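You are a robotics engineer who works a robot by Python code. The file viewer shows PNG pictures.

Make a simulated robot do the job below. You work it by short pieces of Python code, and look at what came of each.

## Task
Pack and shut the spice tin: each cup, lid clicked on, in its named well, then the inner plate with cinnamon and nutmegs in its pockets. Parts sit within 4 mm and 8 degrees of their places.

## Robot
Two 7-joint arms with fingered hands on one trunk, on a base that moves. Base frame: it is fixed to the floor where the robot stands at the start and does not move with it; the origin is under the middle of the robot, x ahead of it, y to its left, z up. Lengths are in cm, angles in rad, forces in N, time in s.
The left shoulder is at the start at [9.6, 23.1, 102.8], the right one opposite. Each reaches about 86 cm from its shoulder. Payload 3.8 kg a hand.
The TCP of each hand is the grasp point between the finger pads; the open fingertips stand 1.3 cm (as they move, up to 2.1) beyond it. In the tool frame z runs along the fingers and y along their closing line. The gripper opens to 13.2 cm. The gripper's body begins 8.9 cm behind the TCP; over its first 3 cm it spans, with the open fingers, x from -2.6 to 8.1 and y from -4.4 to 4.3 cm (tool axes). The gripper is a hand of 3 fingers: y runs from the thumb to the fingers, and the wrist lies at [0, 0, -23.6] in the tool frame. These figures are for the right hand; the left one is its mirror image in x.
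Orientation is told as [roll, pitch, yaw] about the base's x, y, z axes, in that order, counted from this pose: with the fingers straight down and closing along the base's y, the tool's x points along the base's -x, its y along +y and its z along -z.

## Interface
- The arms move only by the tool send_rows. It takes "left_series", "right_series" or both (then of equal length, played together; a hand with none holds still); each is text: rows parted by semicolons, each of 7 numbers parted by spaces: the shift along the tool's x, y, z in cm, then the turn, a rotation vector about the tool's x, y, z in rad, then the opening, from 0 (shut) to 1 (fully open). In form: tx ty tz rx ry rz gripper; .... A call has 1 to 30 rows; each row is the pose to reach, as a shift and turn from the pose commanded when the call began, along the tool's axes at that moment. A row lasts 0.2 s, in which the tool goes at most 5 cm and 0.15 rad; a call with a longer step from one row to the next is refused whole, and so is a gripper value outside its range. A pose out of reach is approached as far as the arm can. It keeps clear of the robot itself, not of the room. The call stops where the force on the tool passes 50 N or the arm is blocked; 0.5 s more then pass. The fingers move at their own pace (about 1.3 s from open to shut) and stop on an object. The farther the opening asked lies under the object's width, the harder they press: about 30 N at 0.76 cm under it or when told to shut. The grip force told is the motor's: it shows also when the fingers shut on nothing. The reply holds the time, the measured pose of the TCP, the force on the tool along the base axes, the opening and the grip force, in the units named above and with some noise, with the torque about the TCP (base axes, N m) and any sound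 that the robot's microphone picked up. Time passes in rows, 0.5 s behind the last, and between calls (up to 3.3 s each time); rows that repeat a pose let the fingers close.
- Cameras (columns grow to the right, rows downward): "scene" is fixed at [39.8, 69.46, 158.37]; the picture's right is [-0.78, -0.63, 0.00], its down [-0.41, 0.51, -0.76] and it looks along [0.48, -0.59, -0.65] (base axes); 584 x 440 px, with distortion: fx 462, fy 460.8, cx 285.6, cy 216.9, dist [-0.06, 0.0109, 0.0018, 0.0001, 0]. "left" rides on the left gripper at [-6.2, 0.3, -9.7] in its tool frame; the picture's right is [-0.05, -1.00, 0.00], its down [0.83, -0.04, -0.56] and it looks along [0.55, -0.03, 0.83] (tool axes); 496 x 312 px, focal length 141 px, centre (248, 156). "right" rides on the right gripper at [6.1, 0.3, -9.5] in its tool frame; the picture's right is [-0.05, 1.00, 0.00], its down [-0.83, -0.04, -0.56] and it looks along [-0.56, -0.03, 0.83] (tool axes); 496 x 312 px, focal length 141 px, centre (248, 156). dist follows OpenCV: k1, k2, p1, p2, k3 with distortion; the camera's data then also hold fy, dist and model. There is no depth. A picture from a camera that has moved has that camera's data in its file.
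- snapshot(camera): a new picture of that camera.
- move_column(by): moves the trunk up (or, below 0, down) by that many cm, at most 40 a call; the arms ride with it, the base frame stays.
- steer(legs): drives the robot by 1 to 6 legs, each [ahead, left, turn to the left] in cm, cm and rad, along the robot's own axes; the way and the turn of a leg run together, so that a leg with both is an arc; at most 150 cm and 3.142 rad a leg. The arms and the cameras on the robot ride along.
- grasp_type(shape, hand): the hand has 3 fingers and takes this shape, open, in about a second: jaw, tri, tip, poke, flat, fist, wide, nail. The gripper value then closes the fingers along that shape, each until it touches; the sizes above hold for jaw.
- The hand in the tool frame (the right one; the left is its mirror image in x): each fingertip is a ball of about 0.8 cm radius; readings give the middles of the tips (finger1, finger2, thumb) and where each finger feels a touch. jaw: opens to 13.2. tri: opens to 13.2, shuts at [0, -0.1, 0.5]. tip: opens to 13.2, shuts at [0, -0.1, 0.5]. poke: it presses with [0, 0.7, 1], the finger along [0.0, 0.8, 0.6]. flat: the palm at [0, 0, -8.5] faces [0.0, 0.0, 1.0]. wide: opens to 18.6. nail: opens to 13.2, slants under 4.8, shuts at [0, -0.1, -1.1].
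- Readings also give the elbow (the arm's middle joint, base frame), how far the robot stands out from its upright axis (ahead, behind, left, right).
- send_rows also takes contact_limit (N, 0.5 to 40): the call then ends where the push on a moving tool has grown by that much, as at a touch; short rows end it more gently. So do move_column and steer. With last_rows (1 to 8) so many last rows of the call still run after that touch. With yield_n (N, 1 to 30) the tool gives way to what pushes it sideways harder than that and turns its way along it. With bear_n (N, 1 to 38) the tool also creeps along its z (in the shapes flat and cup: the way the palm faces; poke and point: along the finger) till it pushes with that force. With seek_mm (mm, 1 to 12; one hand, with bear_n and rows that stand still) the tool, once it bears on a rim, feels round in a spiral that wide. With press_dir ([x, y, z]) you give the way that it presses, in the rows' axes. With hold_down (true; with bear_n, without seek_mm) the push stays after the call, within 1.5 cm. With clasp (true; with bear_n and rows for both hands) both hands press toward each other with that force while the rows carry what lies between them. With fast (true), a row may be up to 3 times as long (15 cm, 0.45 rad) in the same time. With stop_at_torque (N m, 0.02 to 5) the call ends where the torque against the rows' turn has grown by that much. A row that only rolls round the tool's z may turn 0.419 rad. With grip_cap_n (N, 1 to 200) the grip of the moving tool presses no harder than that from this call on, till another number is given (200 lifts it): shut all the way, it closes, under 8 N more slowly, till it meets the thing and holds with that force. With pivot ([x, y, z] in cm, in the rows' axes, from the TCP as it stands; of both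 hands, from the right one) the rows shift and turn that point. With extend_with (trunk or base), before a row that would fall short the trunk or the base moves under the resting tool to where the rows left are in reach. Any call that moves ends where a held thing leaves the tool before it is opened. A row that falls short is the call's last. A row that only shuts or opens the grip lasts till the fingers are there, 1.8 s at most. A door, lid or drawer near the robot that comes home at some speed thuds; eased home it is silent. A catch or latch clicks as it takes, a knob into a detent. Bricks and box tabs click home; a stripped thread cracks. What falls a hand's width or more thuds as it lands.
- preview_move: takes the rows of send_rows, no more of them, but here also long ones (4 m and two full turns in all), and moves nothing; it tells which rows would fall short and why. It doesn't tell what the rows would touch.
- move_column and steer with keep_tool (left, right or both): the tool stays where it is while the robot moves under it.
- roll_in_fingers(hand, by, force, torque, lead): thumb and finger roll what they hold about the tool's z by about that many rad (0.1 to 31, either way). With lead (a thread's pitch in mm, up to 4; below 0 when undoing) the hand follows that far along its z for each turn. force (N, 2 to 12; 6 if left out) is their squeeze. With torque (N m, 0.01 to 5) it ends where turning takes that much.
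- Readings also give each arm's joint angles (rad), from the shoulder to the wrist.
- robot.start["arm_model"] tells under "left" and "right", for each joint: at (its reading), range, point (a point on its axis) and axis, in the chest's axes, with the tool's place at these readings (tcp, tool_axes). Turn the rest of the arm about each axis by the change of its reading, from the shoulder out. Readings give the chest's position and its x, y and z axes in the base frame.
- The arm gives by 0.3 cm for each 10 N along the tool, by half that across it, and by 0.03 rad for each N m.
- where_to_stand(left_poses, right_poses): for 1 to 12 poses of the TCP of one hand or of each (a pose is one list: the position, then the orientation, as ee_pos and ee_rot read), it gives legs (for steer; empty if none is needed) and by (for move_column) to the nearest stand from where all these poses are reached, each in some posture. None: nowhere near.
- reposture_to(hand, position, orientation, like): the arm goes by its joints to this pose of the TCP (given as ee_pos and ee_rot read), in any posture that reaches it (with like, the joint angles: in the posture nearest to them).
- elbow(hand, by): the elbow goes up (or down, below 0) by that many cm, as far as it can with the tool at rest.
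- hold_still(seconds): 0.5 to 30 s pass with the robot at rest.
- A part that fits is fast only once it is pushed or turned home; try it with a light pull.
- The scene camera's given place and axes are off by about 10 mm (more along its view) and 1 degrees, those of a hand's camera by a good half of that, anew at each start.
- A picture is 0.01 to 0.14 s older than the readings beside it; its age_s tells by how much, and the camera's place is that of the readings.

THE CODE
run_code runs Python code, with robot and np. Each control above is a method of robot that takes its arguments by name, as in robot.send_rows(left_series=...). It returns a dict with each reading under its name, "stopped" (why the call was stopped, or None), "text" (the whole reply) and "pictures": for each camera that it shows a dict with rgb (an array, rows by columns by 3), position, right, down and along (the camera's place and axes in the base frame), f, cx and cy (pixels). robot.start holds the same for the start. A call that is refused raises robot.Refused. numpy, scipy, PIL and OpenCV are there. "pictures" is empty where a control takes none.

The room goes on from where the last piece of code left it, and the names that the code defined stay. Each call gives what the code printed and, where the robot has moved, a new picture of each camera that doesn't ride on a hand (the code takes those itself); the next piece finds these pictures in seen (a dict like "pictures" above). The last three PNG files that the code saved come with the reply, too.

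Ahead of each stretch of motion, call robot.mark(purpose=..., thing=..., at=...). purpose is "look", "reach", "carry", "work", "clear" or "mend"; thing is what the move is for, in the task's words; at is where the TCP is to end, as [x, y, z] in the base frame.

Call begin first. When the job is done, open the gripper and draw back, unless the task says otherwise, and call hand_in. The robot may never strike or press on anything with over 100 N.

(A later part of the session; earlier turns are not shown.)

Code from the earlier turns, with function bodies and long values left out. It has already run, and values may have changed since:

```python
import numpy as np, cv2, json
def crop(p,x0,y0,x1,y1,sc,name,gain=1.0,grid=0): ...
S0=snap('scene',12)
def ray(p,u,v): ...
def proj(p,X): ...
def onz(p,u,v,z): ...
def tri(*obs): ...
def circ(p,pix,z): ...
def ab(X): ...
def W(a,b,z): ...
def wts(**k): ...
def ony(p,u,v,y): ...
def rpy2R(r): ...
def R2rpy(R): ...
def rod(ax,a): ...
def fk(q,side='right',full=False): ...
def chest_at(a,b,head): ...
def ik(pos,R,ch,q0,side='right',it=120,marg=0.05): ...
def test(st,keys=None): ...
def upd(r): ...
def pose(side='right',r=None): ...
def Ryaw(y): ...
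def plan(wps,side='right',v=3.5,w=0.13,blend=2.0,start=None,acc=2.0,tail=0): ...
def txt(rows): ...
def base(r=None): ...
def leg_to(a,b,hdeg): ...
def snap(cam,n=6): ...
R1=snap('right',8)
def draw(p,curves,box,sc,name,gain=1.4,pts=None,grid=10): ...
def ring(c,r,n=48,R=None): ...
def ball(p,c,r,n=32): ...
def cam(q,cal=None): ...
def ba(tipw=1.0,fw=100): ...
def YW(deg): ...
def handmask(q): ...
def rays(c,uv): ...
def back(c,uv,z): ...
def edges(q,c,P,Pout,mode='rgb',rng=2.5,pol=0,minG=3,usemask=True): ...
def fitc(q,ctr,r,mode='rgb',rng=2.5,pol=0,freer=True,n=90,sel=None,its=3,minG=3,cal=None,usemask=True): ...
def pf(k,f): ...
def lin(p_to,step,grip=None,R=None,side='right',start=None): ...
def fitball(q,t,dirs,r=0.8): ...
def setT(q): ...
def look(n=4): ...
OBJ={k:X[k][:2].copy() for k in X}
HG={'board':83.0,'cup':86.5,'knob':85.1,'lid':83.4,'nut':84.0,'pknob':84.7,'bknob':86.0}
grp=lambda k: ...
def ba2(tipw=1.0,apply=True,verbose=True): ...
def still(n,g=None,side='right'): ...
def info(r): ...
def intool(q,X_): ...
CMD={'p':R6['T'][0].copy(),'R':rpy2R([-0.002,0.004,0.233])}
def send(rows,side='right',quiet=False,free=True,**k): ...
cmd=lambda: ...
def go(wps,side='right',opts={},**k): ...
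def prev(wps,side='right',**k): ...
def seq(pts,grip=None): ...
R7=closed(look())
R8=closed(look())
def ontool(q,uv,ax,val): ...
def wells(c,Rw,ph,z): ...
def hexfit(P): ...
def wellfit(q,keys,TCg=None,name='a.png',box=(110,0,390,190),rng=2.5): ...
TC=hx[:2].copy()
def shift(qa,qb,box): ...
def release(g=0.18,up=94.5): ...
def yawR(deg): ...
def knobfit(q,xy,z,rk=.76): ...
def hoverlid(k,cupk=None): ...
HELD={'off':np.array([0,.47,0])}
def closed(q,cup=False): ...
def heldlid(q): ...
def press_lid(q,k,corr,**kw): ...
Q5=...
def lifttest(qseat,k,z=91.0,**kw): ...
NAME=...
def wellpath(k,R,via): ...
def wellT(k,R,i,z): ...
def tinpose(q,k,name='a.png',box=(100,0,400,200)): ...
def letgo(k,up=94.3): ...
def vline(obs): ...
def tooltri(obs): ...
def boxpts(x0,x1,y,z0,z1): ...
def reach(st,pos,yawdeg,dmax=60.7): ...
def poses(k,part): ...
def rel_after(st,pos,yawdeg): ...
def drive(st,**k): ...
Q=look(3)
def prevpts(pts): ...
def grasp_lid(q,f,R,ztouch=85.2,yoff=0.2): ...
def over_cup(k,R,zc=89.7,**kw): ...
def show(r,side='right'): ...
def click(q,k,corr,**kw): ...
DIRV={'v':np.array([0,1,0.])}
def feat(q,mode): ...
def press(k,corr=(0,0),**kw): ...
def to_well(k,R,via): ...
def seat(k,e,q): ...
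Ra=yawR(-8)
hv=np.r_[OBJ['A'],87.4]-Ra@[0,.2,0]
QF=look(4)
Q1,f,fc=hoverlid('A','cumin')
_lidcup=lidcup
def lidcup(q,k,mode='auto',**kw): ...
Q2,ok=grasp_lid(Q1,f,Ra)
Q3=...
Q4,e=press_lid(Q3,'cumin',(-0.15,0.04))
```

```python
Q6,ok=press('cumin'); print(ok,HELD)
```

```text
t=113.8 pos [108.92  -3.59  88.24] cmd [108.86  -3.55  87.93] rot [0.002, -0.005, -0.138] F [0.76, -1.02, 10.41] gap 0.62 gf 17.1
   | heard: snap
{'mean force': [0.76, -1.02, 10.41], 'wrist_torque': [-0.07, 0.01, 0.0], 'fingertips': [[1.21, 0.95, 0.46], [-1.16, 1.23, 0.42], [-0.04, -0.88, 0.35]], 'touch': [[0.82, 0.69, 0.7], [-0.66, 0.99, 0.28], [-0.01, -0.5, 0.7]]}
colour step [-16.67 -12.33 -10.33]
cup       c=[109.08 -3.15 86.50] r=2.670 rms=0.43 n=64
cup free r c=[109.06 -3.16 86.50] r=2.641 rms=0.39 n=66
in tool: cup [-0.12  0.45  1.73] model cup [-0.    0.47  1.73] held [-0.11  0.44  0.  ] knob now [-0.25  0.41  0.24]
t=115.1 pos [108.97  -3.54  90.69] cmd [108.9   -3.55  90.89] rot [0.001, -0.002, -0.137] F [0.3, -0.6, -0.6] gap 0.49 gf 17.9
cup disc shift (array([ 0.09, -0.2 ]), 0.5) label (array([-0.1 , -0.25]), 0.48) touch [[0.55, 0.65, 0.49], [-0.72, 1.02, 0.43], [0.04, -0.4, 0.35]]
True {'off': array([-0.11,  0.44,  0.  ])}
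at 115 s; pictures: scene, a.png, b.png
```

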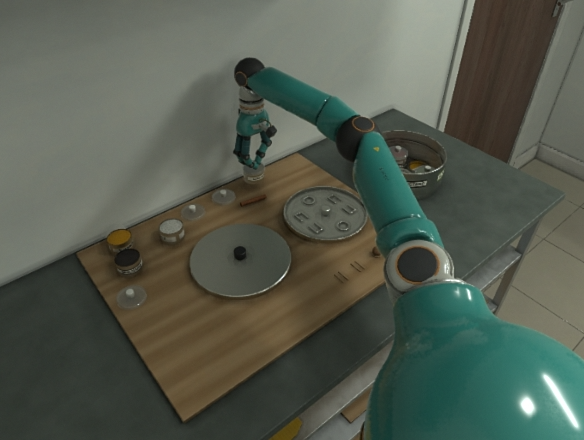

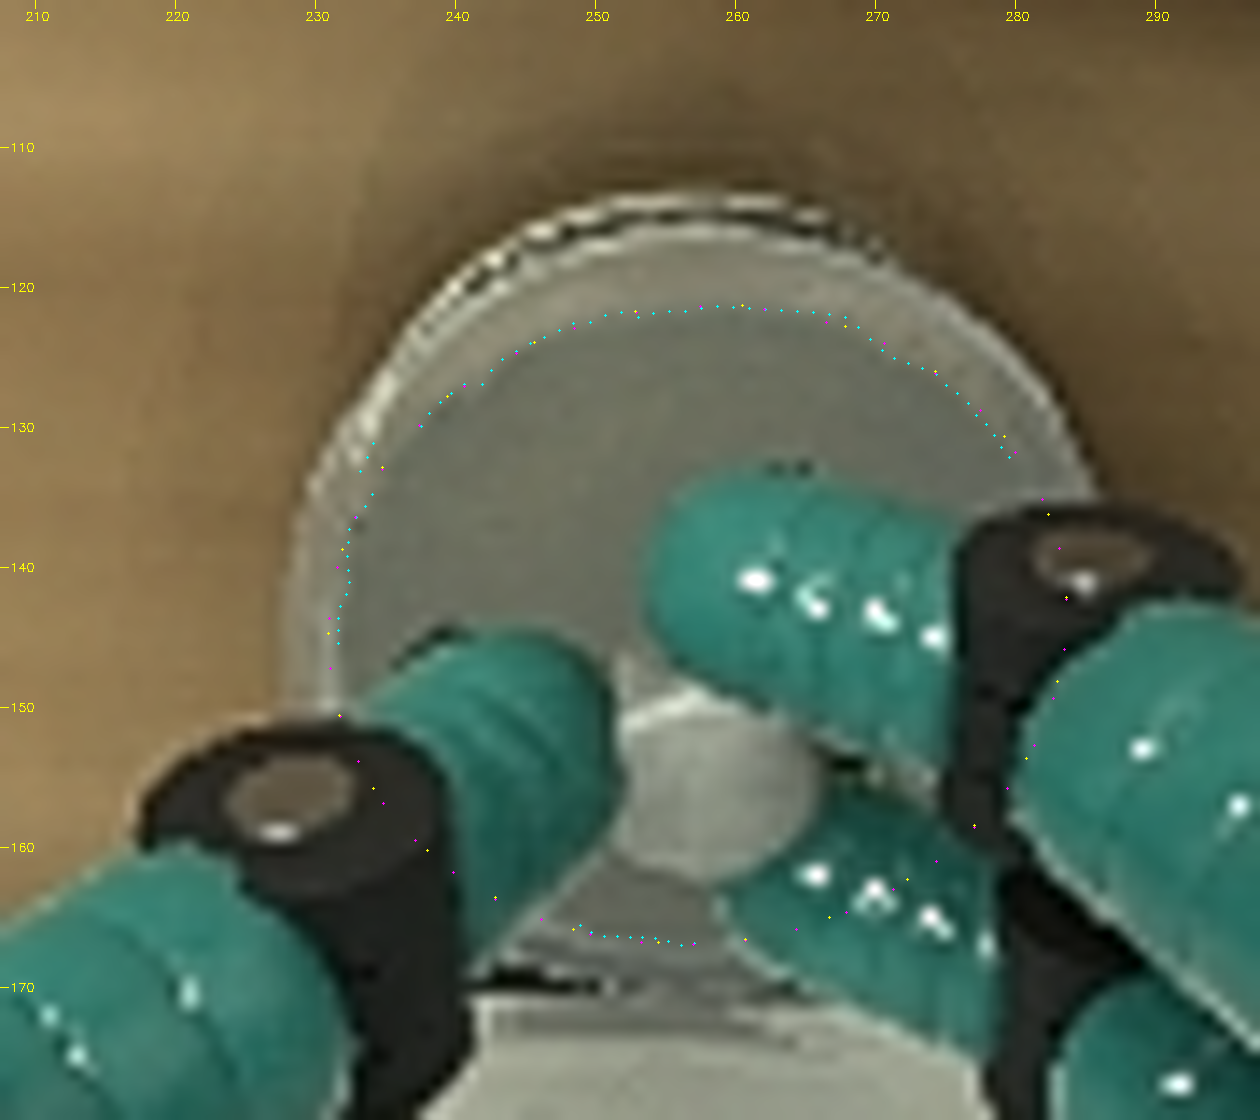

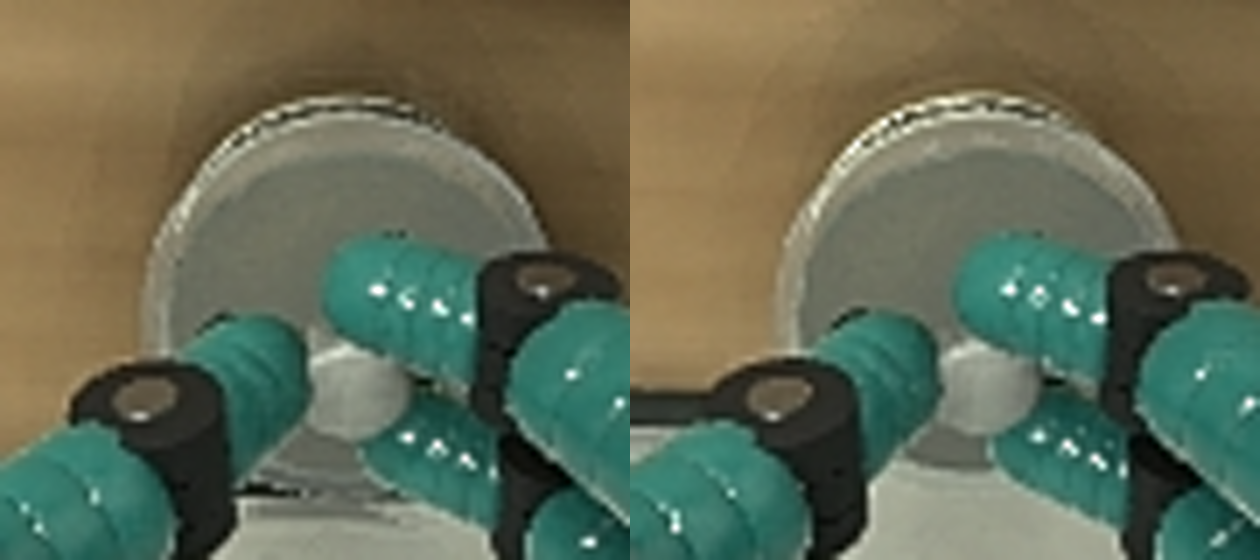

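```python
Rw_=yawR(13)
Q8,e=to_well('cumin',Rw_,[([104.5,-6,95],yawR(-4),0),([94,-18,98.5],yawR(7),0,3.4)])
```

```text
15 rows: every row is in reach
t=118.6 pos [ 87.27 -31.59  97.14] cmd [ 87.19 -31.51  97.2 ] rot [-0.001, 0.002, 0.226] F [-0.2, 0.1, -0.5] gap 0.56 gf 18.2
[1.909, 2.271, -1.398, 0.623, 1.723, -1.864, -2.438] [[0.61, 0.64, 0.44], [-0.69, 0.96, 0.54], [-0.06, -0.28, 0.43]]
  knob brown [-0.09 -0.05] 86
  knob red [-0.01  0.04] 88
  wells [(('mustard', 99), [0.03, -0.12]), (('turmeric', 111), [0.08, -0.1]), (('salt', 117), [0.04, -0.12])] rim [ 0.1  -0.03] 117
  tin shift [ 0.06 -0.11] to go [0.54 0.13] T [ 87.18 -31.53  97.1 ]
t=120.2 pos [ 87.55 -31.33  90.93] cmd [ 87.6  -31.38  91.04] rot [-0.001, 0.002, 0.226] F [0.2, 0.9, -1.1] gap 0.56 gf 17.4
  knob brown [-0.19 -0.01] 90
  knob red [-0.09  0.14] 90
  wells [(('mustard', 71), [-0.1, -0.06]), (('turmeric', 75), [0.02, 0.01]), (('salt', 100), [-0.0, -0.03])] rim [-0.13 -0.02] 109
  tin shift [-0.05 -0.02] to go [0.09 0.04] T [ 87.51 -31.35  90.9 ]
at 120 s; pictures: scene, b.png, a.png
```

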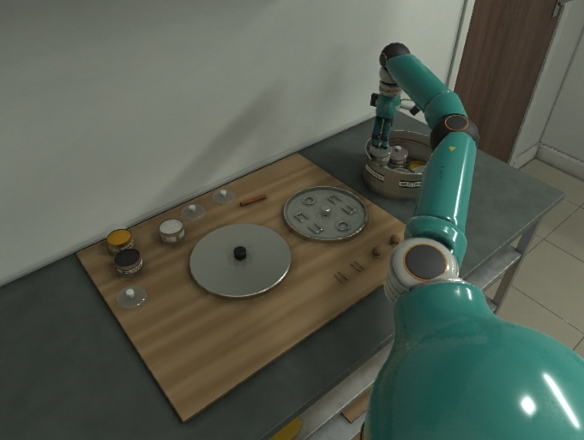

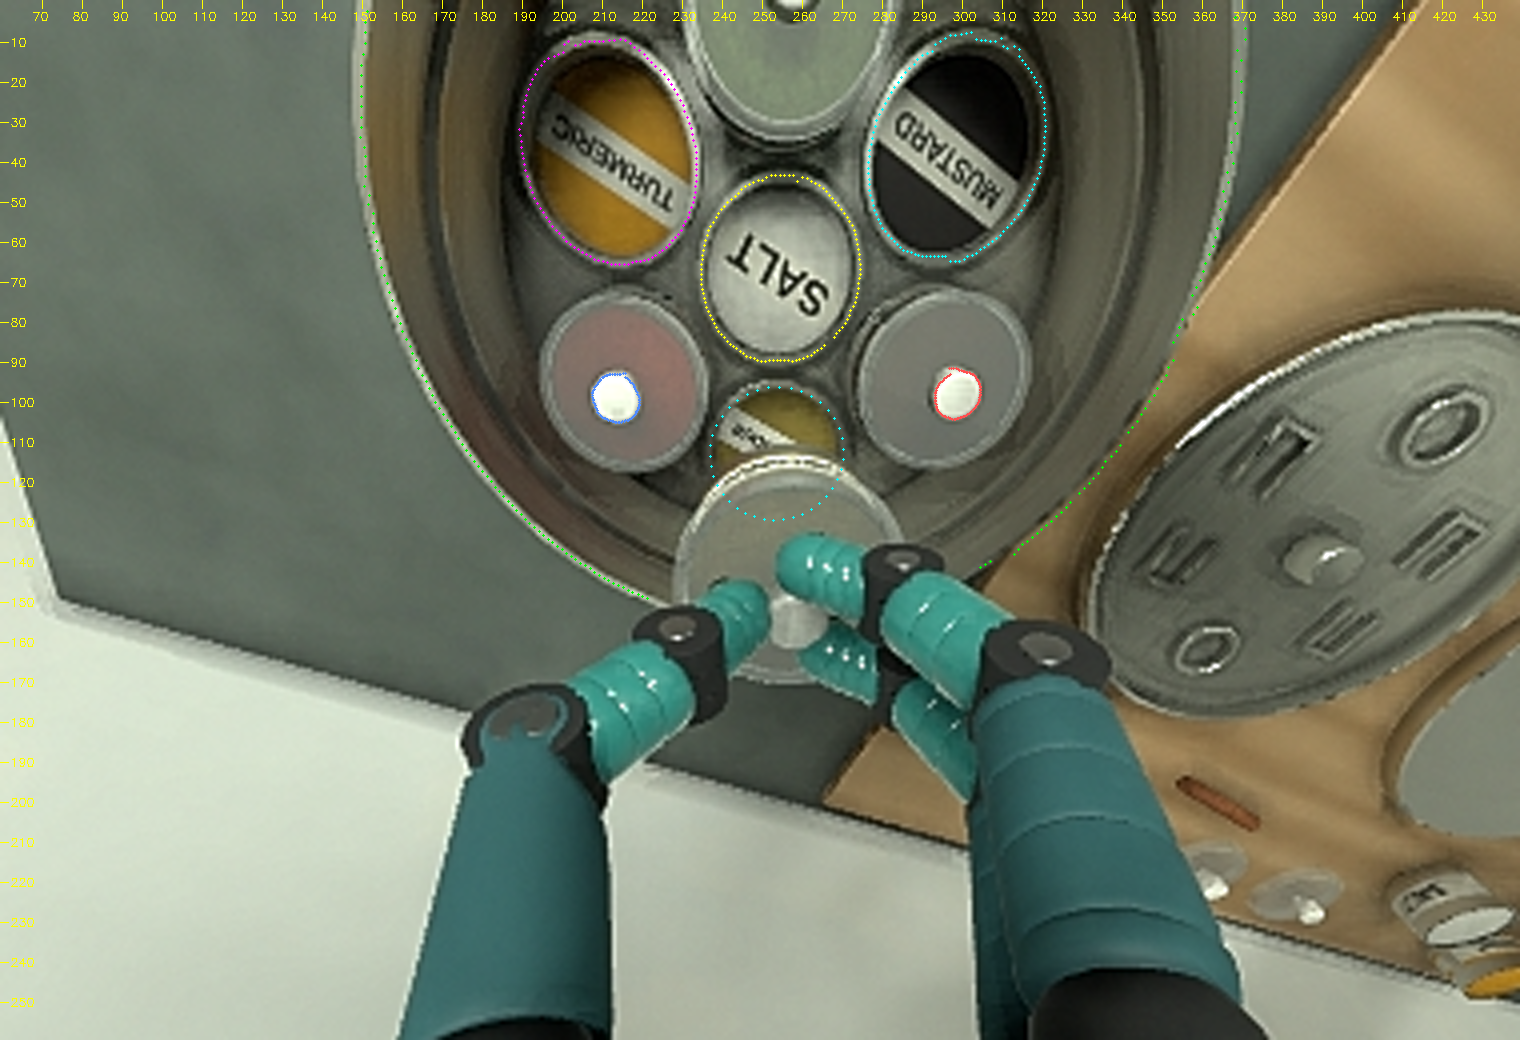

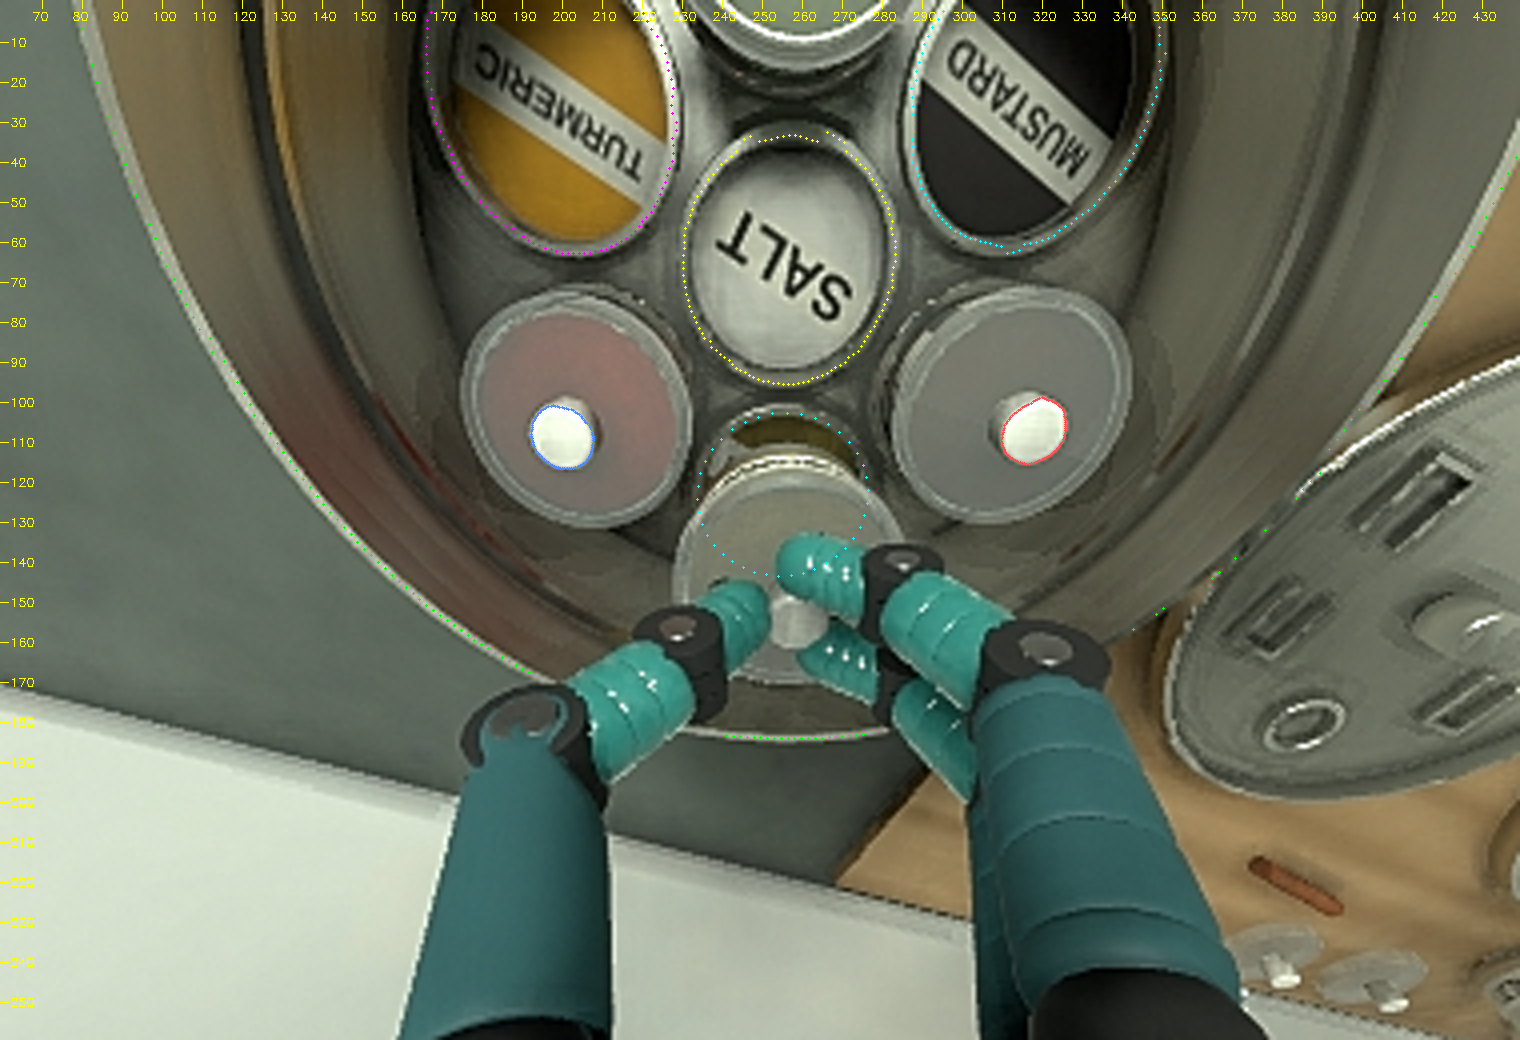

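```python
ok=seat('cumin',e*0.8,Q8)
if ok:
    Q9=letgo('cumin')
    Rs=yawR(-5); hv=np.r_[OBJ['B'],87.4]-Rs@[0,.2,0]
    robot.mark(purpose='reach',thing='lid for the salt cup',at=[hv[0],hv[1],85.2])
    wp=[([94,-18,95.5],yawR(6),0.21),(hv+[-2.5,-1.5,3.5],Rs,0.21),(hv+[-0.3,0,1.0],Rs,0.21,1.8),(hv,Rs,0.21,1.2)]
    prevpts([(w[0],w[1]) for w in wp]+[(hv-[0,0,2.3],Rs),(hv+[0,0,2.4],Rs),(np.r_[OBJ['salt'],90.3],Rs),(np.r_[OBJ['salt'],87.8],Rs),(np.r_[OBJ['salt'],91],Rs),([88,-15,98.4],yawR(-20)),(np.r_[TC,98.2],yawR(-30)),(np.r_[TC,92],yawR(-30)),(np.r_[TC,87.5],yawR(-30))])
```

```text
t=124.2 pos [ 87.53 -31.25  87.77] cmd [ 87.68 -31.34  87.77] rot [-0.001, 0.002, 0.226] F [1.3, -0.6, 0.7] gap 0.51 gf 18.1
   | stopped in row 17 (right hand): the force on the tool changed by as much as was asked; the commanded pose now lies on the row's line, as far along as the tool got
  knob brown [-0.18  0.13] 90
  knob red [-0.07  0.15] 86
  wells [(('mustard', 60), [0.02, 0.02]), (('turmeric', 60), [0.03, 0.07]), (('salt', 108), [0.01, 0.04])] rim [0.07 0.07] 112
  tin shift [0.02 0.05] to go [ 0.17 -0.  ] T [ 87.51 -31.23  87.73]
seat z 87.7326146672083
t=126.9 pos [ 87.52 -31.25  94.36] cmd [ 87.62 -31.31  94.32] rot [-0.001, 0.002, 0.226] F [0.1, -0.2, -1.6] gap 2.21 gf 0.1
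  knob brown [-0.18  0.12] 88
  knob red [-0.06  0.17] 86
  knob cumin [-0.06  0.14] 83
every row is in reach
at 127 s; pictures: scene, a.png, b.png
```

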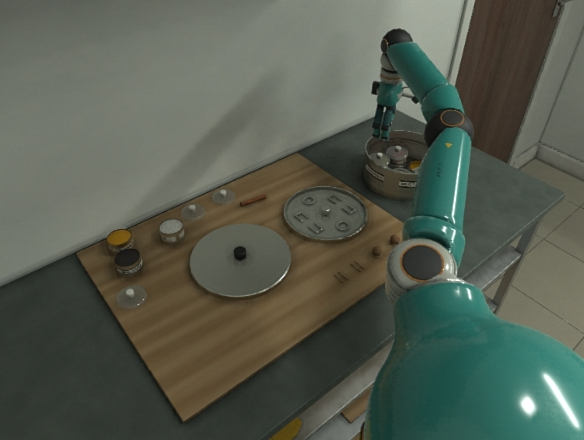

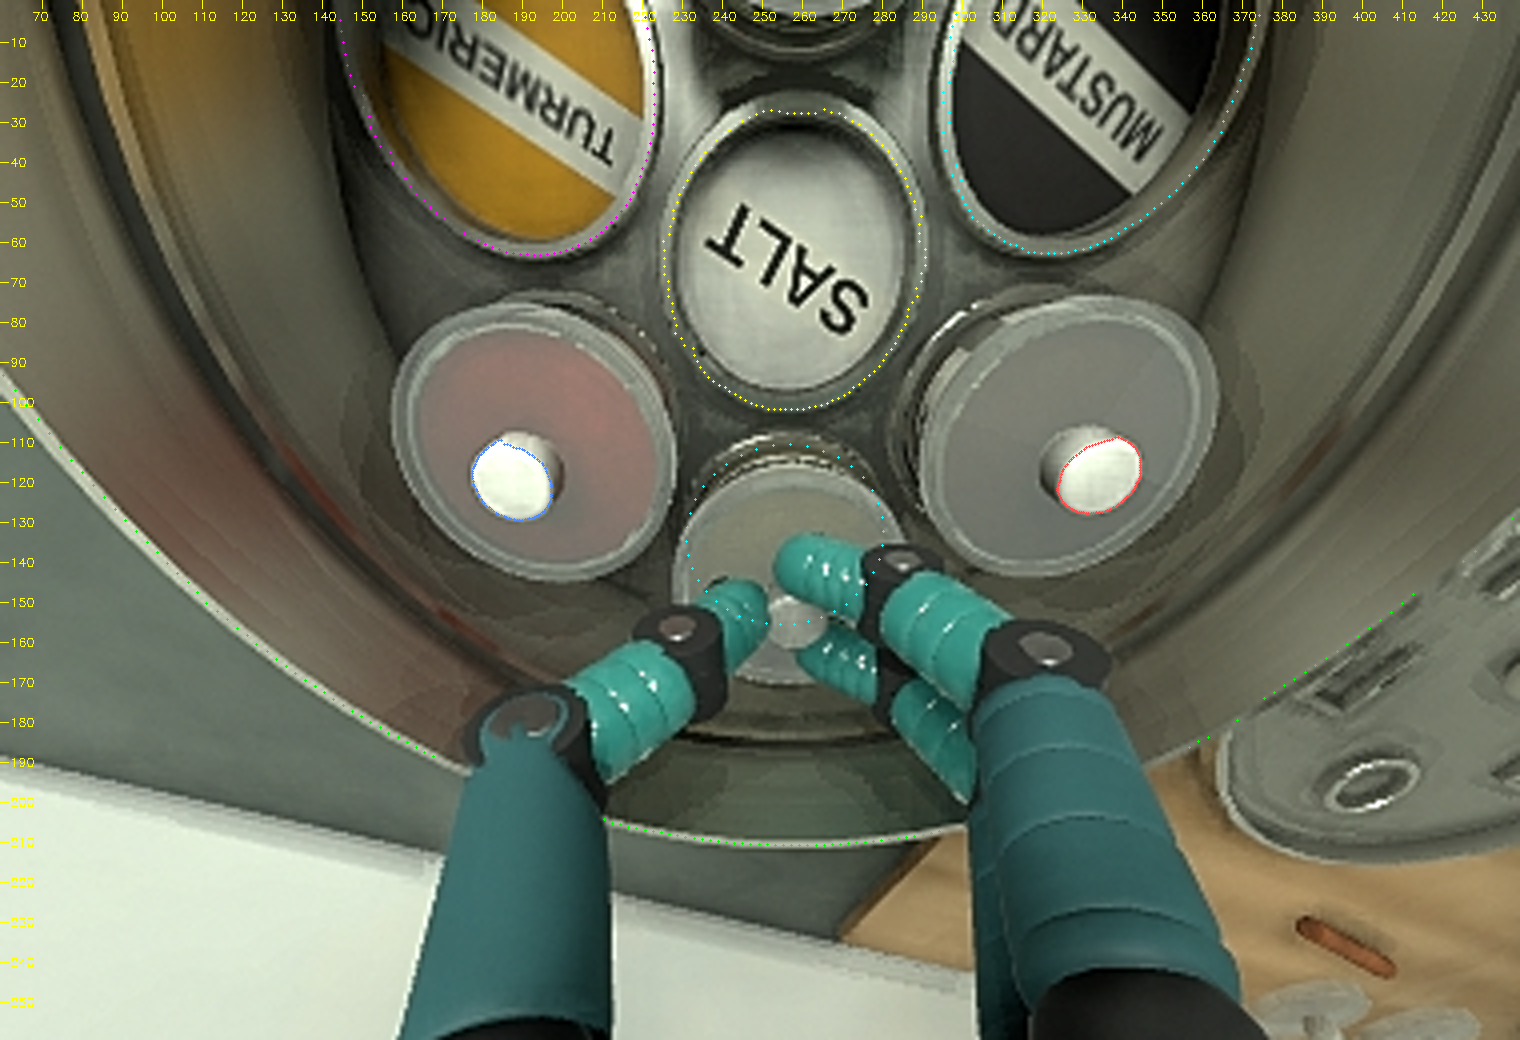

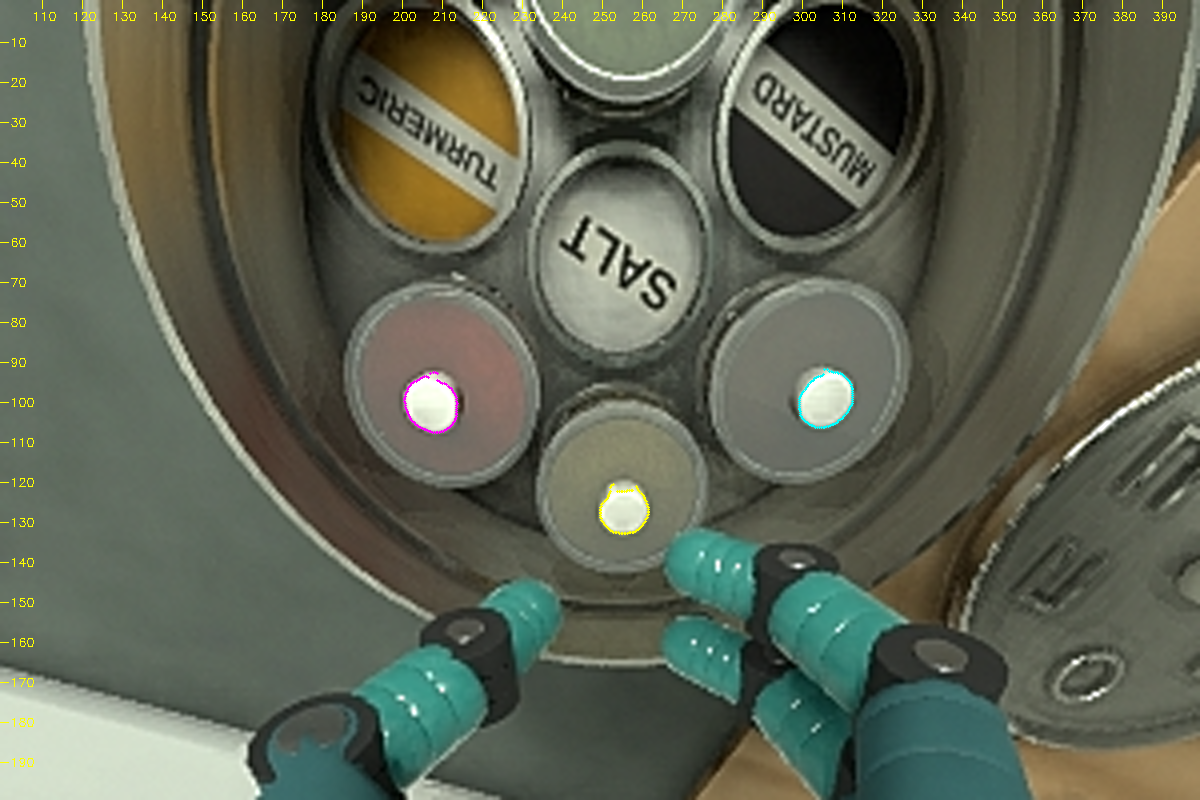

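```python
r=go(wp,v=3.8,tail=1)
Q1,f,fc=hoverlid('B',None)
print(knobfit(Q1,OBJ['C'],HG['knob'])['c'],OBJ['C'])
```

```text
t=130.6 pos [111.77   5.72  87.26] cmd [111.77   5.7   87.32] rot [0.003, -0.002, -0.081] F [0.0, -0.1, -0.5] gap 2.54 gf 0.0
knob      c=[111.92 5.85 84.97] r=0.760 rms=0.45 n=79
disc      c=[111.83 5.92 83.40] r=3.060 rms=0.55 n=46
model [111.78   5.88] in tool [-0.21  0.12  2.34] T [111.69   5.74  87.3 ]
[113.64  15.16  84.97] [113.47  14.98]
at 131 s; pictures: scene, a.png
```

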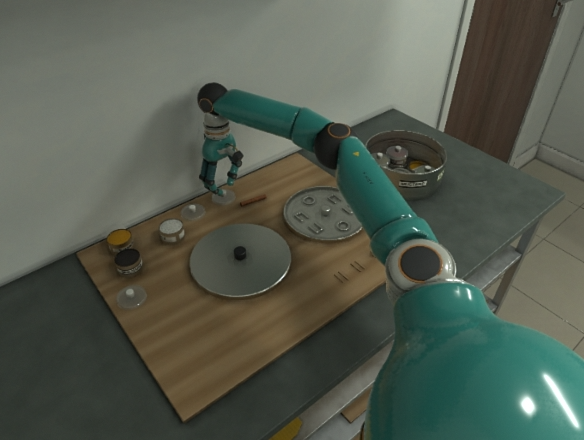

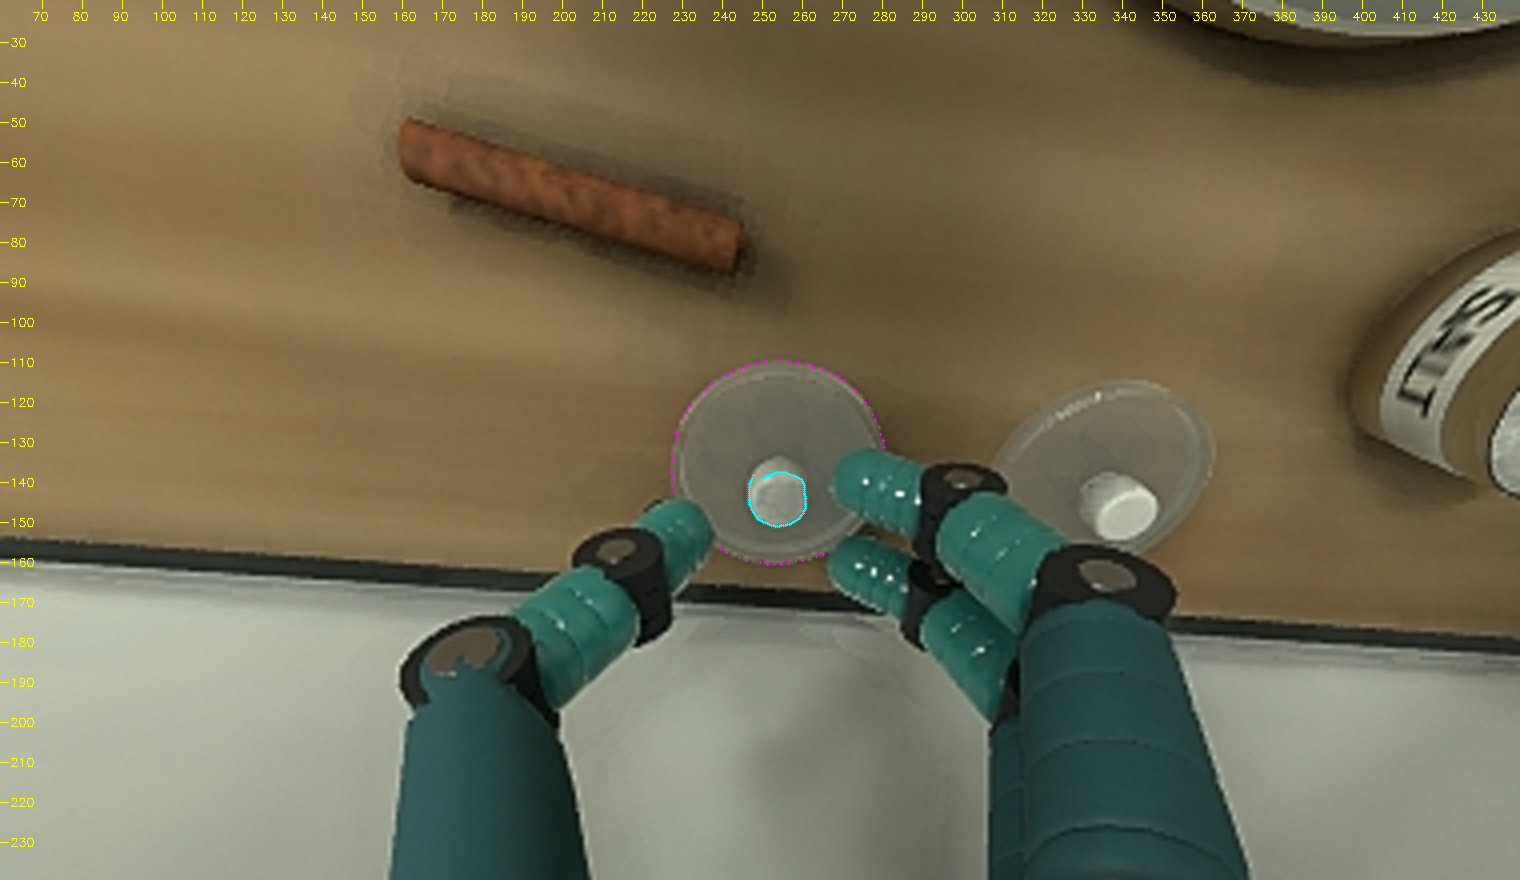

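```python
QB=Q1
f['c'][:2]=0.6*f['c'][:2]+0.4*np.array([111.83,5.92])
for nm,q in [('S0',S0),('R1',R1),('Q',Q),('QF',QF),('QB',QB)]:
    pf(nm,fitc(q,np.r_[OBJ['salt'],86.35],2.52,'lum',2.0,pol=-1))
print(OBJ['salt'])
Q2,ok=grasp_lid(Q1,f,Rs); print(ok)
if ok: Q3,fc=over_cup('salt',Rs,mode='lum',pol=-1,r=2.55,ctr=np.r_[OBJ['salt'],86.35],rng=2.0)
```

```text
S0        c=[110.73 23.85 86.35] r=2.500 rms=0.21 n=90
R1        c=[110.82 23.91 86.35] r=2.489 rms=0.10 n=90
Q         c=[111.02 23.80 86.35] r=2.522 rms=0.20 n=90
QF        c=[110.72 24.27 86.35] r=2.480 rms=0.37 n=83
QB        c=[110.87 24.14 86.35] r=2.461 rms=0.44 n=53
[110.55  23.9 ]
t=131.6 pos [111.95   5.54  85.47] cmd [111.94   5.6   85.43] rot [0.002, -0.001, -0.081] F [0.5, -0.3, -0.2] gap 2.54 gf 0.0
t=133.6 pos [111.99   5.55  85.22] cmd [111.94   5.6   85.17] rot [-0.003, 0.003, -0.088] F [0.06, -0.13, 1.68] gap 0.42 gf 18.4
{'mean force': [0.06, -0.13, 1.68], 'wrist_torque': [-0.01, -0.02, 0.02], 'fingertips': [[1.15, 1.08, 0.52], [-1.17, 0.91, 0.54], [-0.02, -1.03, 0.42]], 'touch': [[0.78, 0.74, 0.64], [-0.59, 0.64, 0.45], [-0.09, -0.57, 0.47]]}
held: touch y 0.23 knob [-0.    0.17  0.24] n 68 disc [0.24 0.22 1.75] 2.97 73
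off [0.02 0.21 0.  ]
True
t=136.9 pos [110.6   23.77  89.11] cmd [110.58  23.74  89.13] rot [-0.003, 0.003, -0.088] F [-0.7, -0.5, 0.0] gap 0.42 gf 18.5
cup       c=[110.65 23.88 86.35] r=2.550 rms=0.61 n=43
cup free r c=[110.76 23.85 86.35] r=2.633 rms=0.64 n=42
in tool: cup [-0.09  0.15  2.82] model cup [0.01 0.16 2.67] held [0.02 0.21 0.  ] knob now [-0.01  0.16  0.24]
at 137 s; pictures: scene, a.png
```

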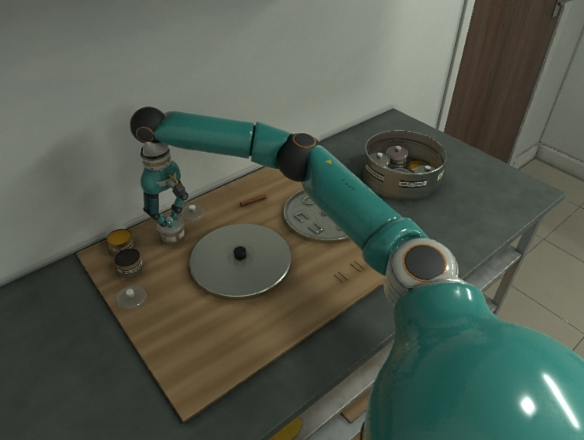

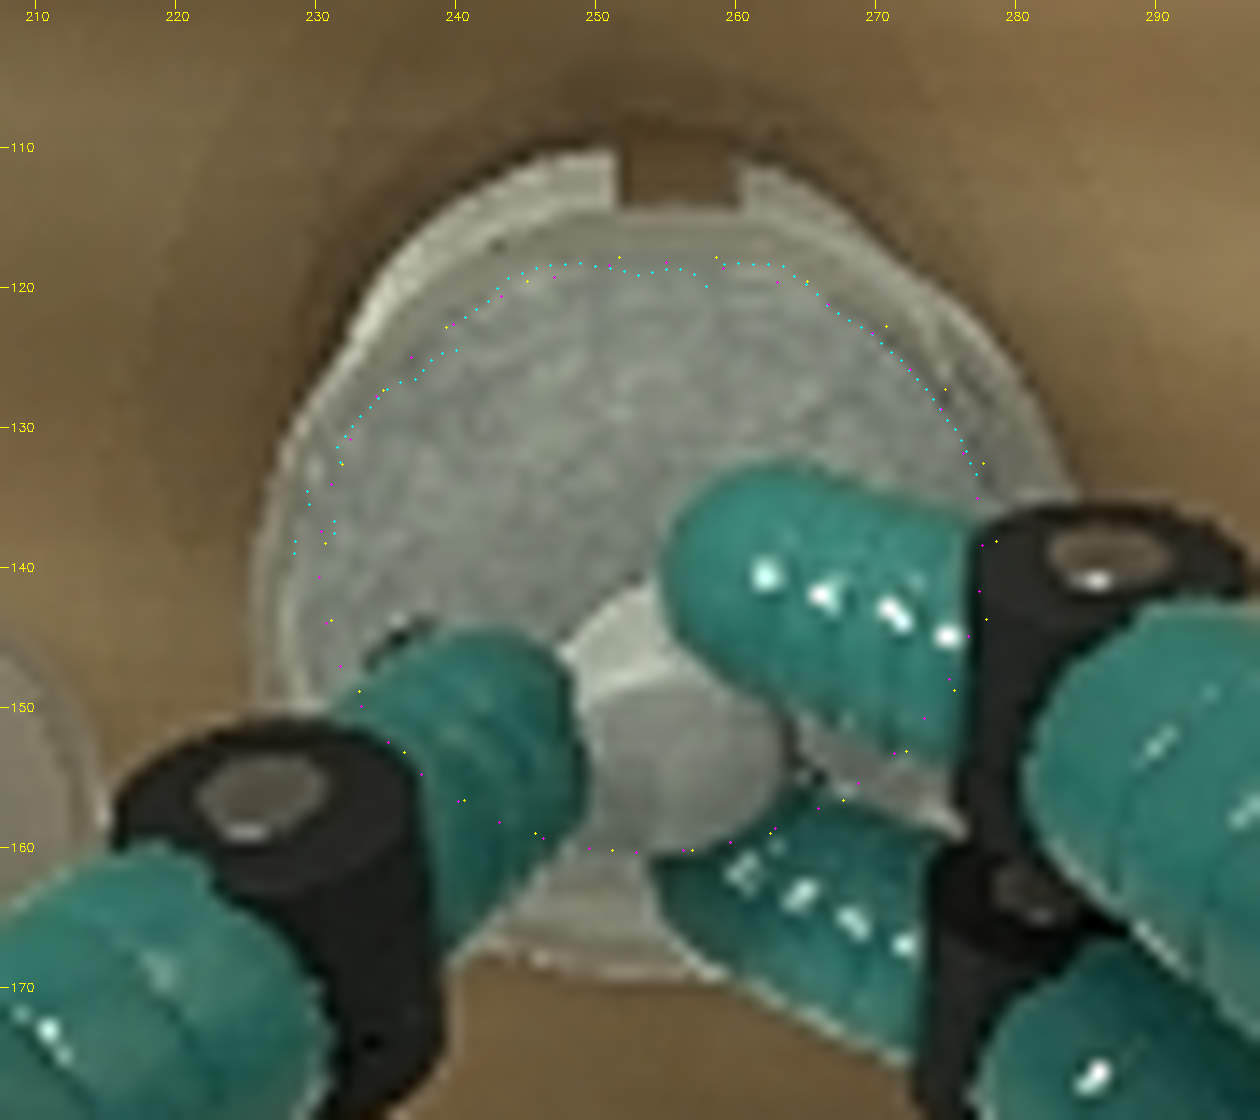

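```python
def labelfit(q,xy,z,r=2.72):
    p,Rt=q['T']; sel=lambda P,uv:((P-np.r_[xy,z])@Rt[:,0]>1.3)
    return fitc(q,np.r_[xy,z],r,'lum',2.0,pol=-1,freer=False,n=200,sel=sel,minG=8)
for z in [83.6,83.8,84.0]:
    print(z,[ (intool(q,labelfit(q,xy,z)['c'])[:2]).round(2).tolist() for q,xy in [(R8,OBJ['brown']),(R7,OBJ['brown']),(Q5,OBJ['red']),(Q4,OBJ['cumin']),(Q3,OBJ['salt'])]])
print('expected [0.02,0.52] [0.13,0.34] [-0.03,-0.06] [-0.1,0.42] ?')
```

```text
83.6 [[-0.15, 0.51], [-0.07, 0.35], [-0.24, -0.08], [-0.2, 0.36], [-0.24, 0.13]]
83.8 [[-0.1, 0.5], [-0.02, 0.34], [-0.18, -0.08], [-0.14, 0.36], [-0.19, 0.12]]
84.0 [[-0.04, 0.5], [0.03, 0.33], [-0.12, -0.09], [-0.09, 0.35], [-0.13, 0.12]]
expected [0.02,0.52] [0.13,0.34] [-0.03,-0.06] [-0.1,0.42] ?
at 137 s; pictures: none, as the robot has not moved
```

```python
def cupin(q,k):
    f=labelfit(q,OBJ[k],84.0); t=intool(q,f['c'])[:2]+[0.07,0.03]; print('label says',t,'n',f['n'],'rms %.2f'%f['rms'],'held',HELD['off']); return t
def centre(q,k,corr,**kw):
    robot.mark(purpose='work',thing='press the lid onto the %s cup'%NAME[k],at=[CMD['p'][0],CMD['p'][1],88.2])
    q2,e=press_lid(q,k,corr,**kw); e2=cupin(q2,k)-HELD['off'][:2]; print('left (disc)',e,'(label)',e2); return q2,e,e2
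kw=dict(mode='lum',pol=-1,r=2.55,ctr=np.r_[OBJ['salt'],86.35],rng=2.0)
Q4,e,e2=centre(Q3,'salt',(-0.09,-0.05),**kw)
if np.linalg.norm(e2)<0.12:
    Q6,ok=press('salt',e2*0.6,**kw); print(ok,HELD)
```

```text
t=137.6 pos [110.61  23.66  88.75] cmd [110.67  23.68  88.86] rot [-0.003, 0.003, -0.088] F [-0.5, 0.0, 0.5] gap 0.42 gf 17.9
cup       c=[110.62 23.90 86.35] r=2.550 rms=0.55 n=49
cup free r c=[110.95 23.84 86.35] r=2.825 rms=0.45 n=61
in tool: cup [-0.09  0.3   2.42] model cup [-0.02  0.29  2.27] held [0.02 0.21 0.  ] knob now [-0.    0.16  0.24]
left [-0.11  0.08]
label says [-0.04  0.3 ] n 54 rms 0.19 held [0.02 0.21 0.  ]
left (disc) [-0.11  0.08] (label) [-0.07  0.08]
t=139.1 pos [110.79  23.65  88.39] cmd [110.71  23.72  88.02] rot [0.002, -0.005, -0.09] F [1.05, -1.56, 12.21] gap 0.5 gf 17.8
   | heard: snap
{'mean force': [1.05, -1.56, 12.21], 'wrist_torque': [-0.06, 0.04, -0.01], 'fingertips': [[1.15, 1.08, 0.52], [-1.24, 0.8, 0.53], [-0.02, -1.03, 0.42]], 'touch': [[0.81, 0.64, 0.7], [-0.66, 0.64, 0.47], [0.1, -0.7, 0.72]]}
cup       c=[110.75 23.88 86.35] r=2.550 rms=0.39 n=50
cup free r c=[111.00 23.81 86.35] r=2.774 rms=0.39 n=61
in tool: cup [-0.    0.28  1.98] model cup [0.2  0.28 1.83] held [0.02 0.21 0.  ] knob now [-0.04  0.17  0.24]
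t=140.2 pos [110.73  23.75  90.53] cmd [110.72  23.73  90.84] rot [0.0, 0.001, -0.086] F [0.0, -0.1, -0.8] gap 0.44 gf 18.4
cup disc shift (array([-0.16, -0.2 ]), 0.41) label (array([-0.21, -0.25]), 0.43) touch [[0.68, 0.67, 0.5], [-0.64, 0.57, 0.5], [0.0, -0.47, 0.53]]
True {'off': array([0.01, 0.25, 0.  ])}
at 140 s; pictures: scene, a.png, b.png
```

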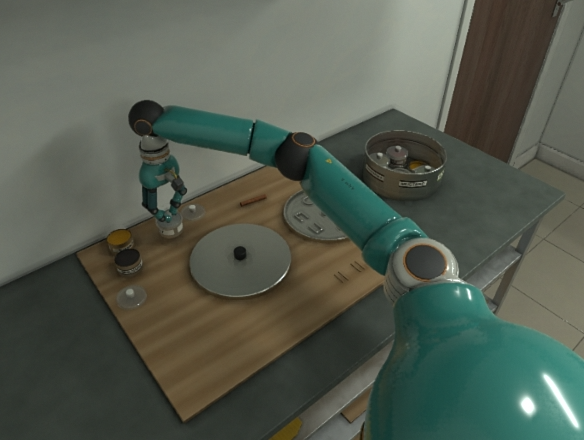

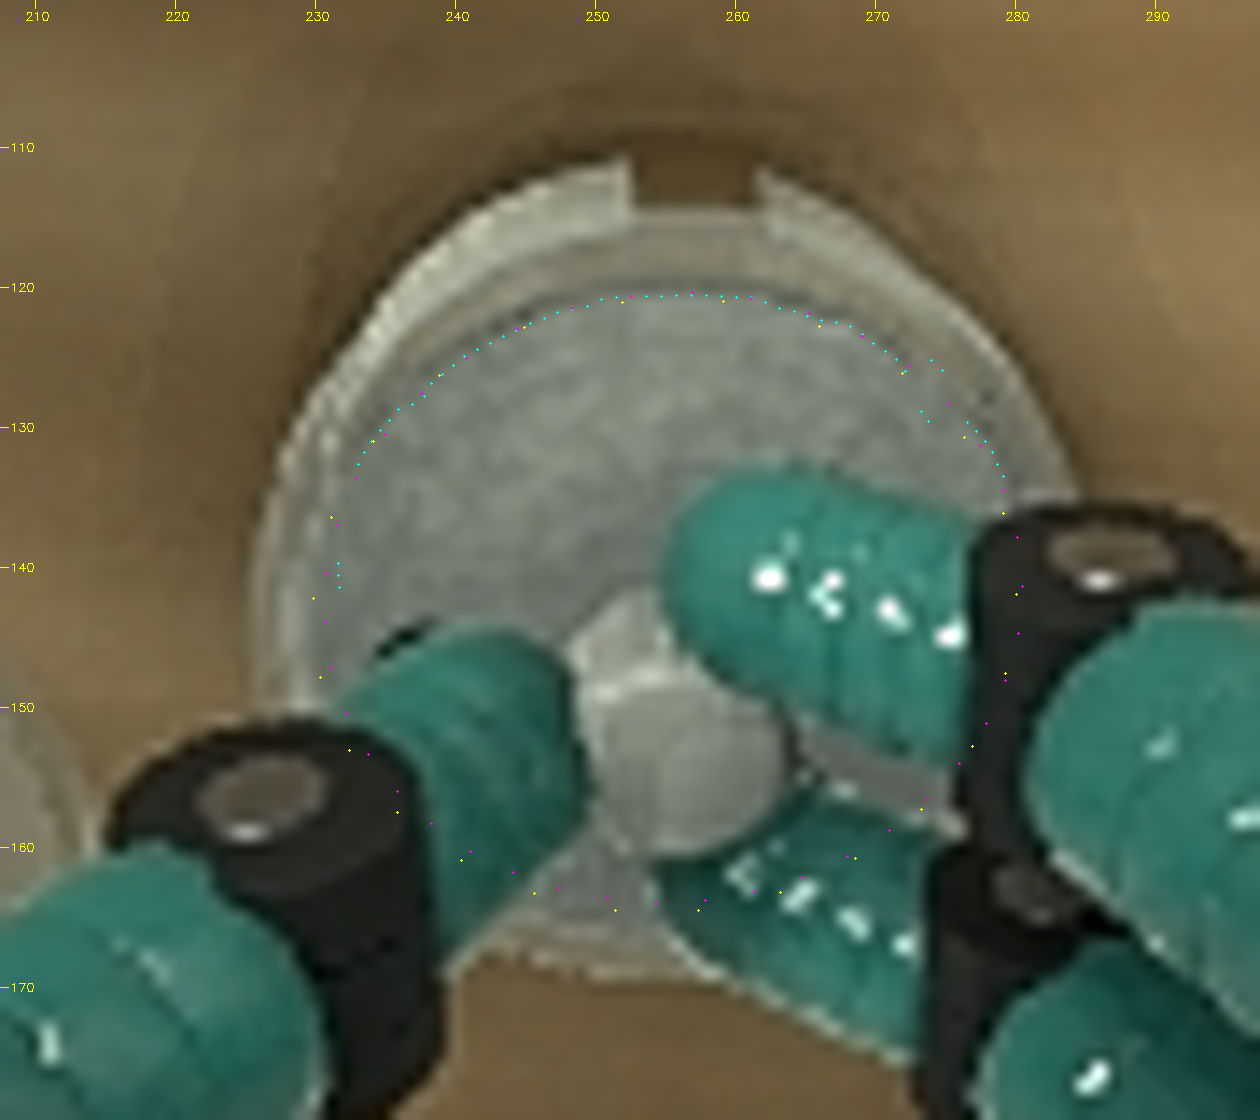

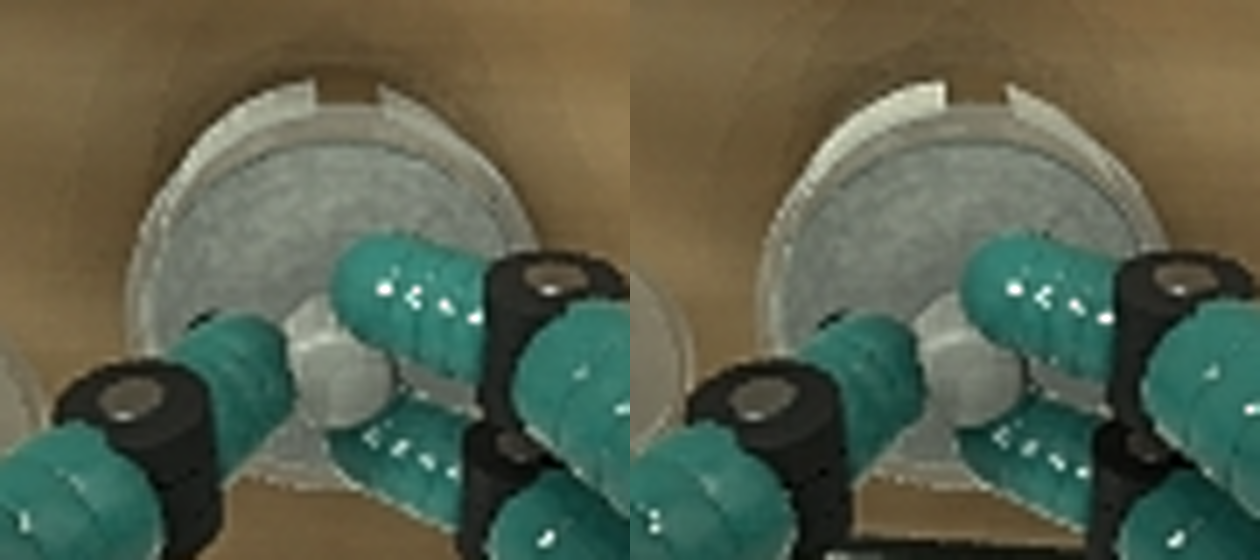

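```python
Rw_=yawR(-30)
Q8,e=to_well('salt',Rw_,[([106,17,94.5],yawR(-8),0),([88,-16,98.5],yawR(-22),0,3.8)])
```

```text
22 rows: every row is in reach
t=145.0 pos [ 81.08 -32.39  97.17] cmd [ 81.01 -32.34  97.22] rot [-0.003, -0.002, -0.521] F [0.1, 0.6, -0.8] gap 0.4 gf 18.9
[1.957, 2.499, -1.443, 0.897, 1.744, -1.861, -1.642] [[0.68, 0.59, 0.49], [-0.71, 0.59, 0.49], [-0.02, -0.47, 0.49]]
  knob brown [-0.02  0.03] 90
  knob green [ 0.2  -0.04] 90
  wells [(('mustard', 107), [0.05, -0.05]), (('turmeric', 84), [0.1, -0.05])] rim [0.06 0.02] 235
  tin shift [ 0.06 -0.05] to go [-0.03  0.04] T [ 80.98 -32.34  97.14]
t=146.4 pos [ 81.04 -32.35  91.84] cmd [ 81.   -32.32  91.94] rot [-0.003, -0.004, -0.521] F [-0.2, -0.3, -1.7] gap 0.4 gf 17.7
  knob brown [-0.11 -0.04] 90
  knob green [ 0.1 -0.1] 90
  wells [(('mustard', 80), [0.01, -0.15]), (('turmeric', 72), [0.01, -0.12])] rim [ 0.1  -0.18] 195
  tin shift [ 0.01 -0.15] to go [-0.03 -0.04] T [ 80.93 -32.36  91.82]
at 146 s; pictures: scene, b.png, a.png
```

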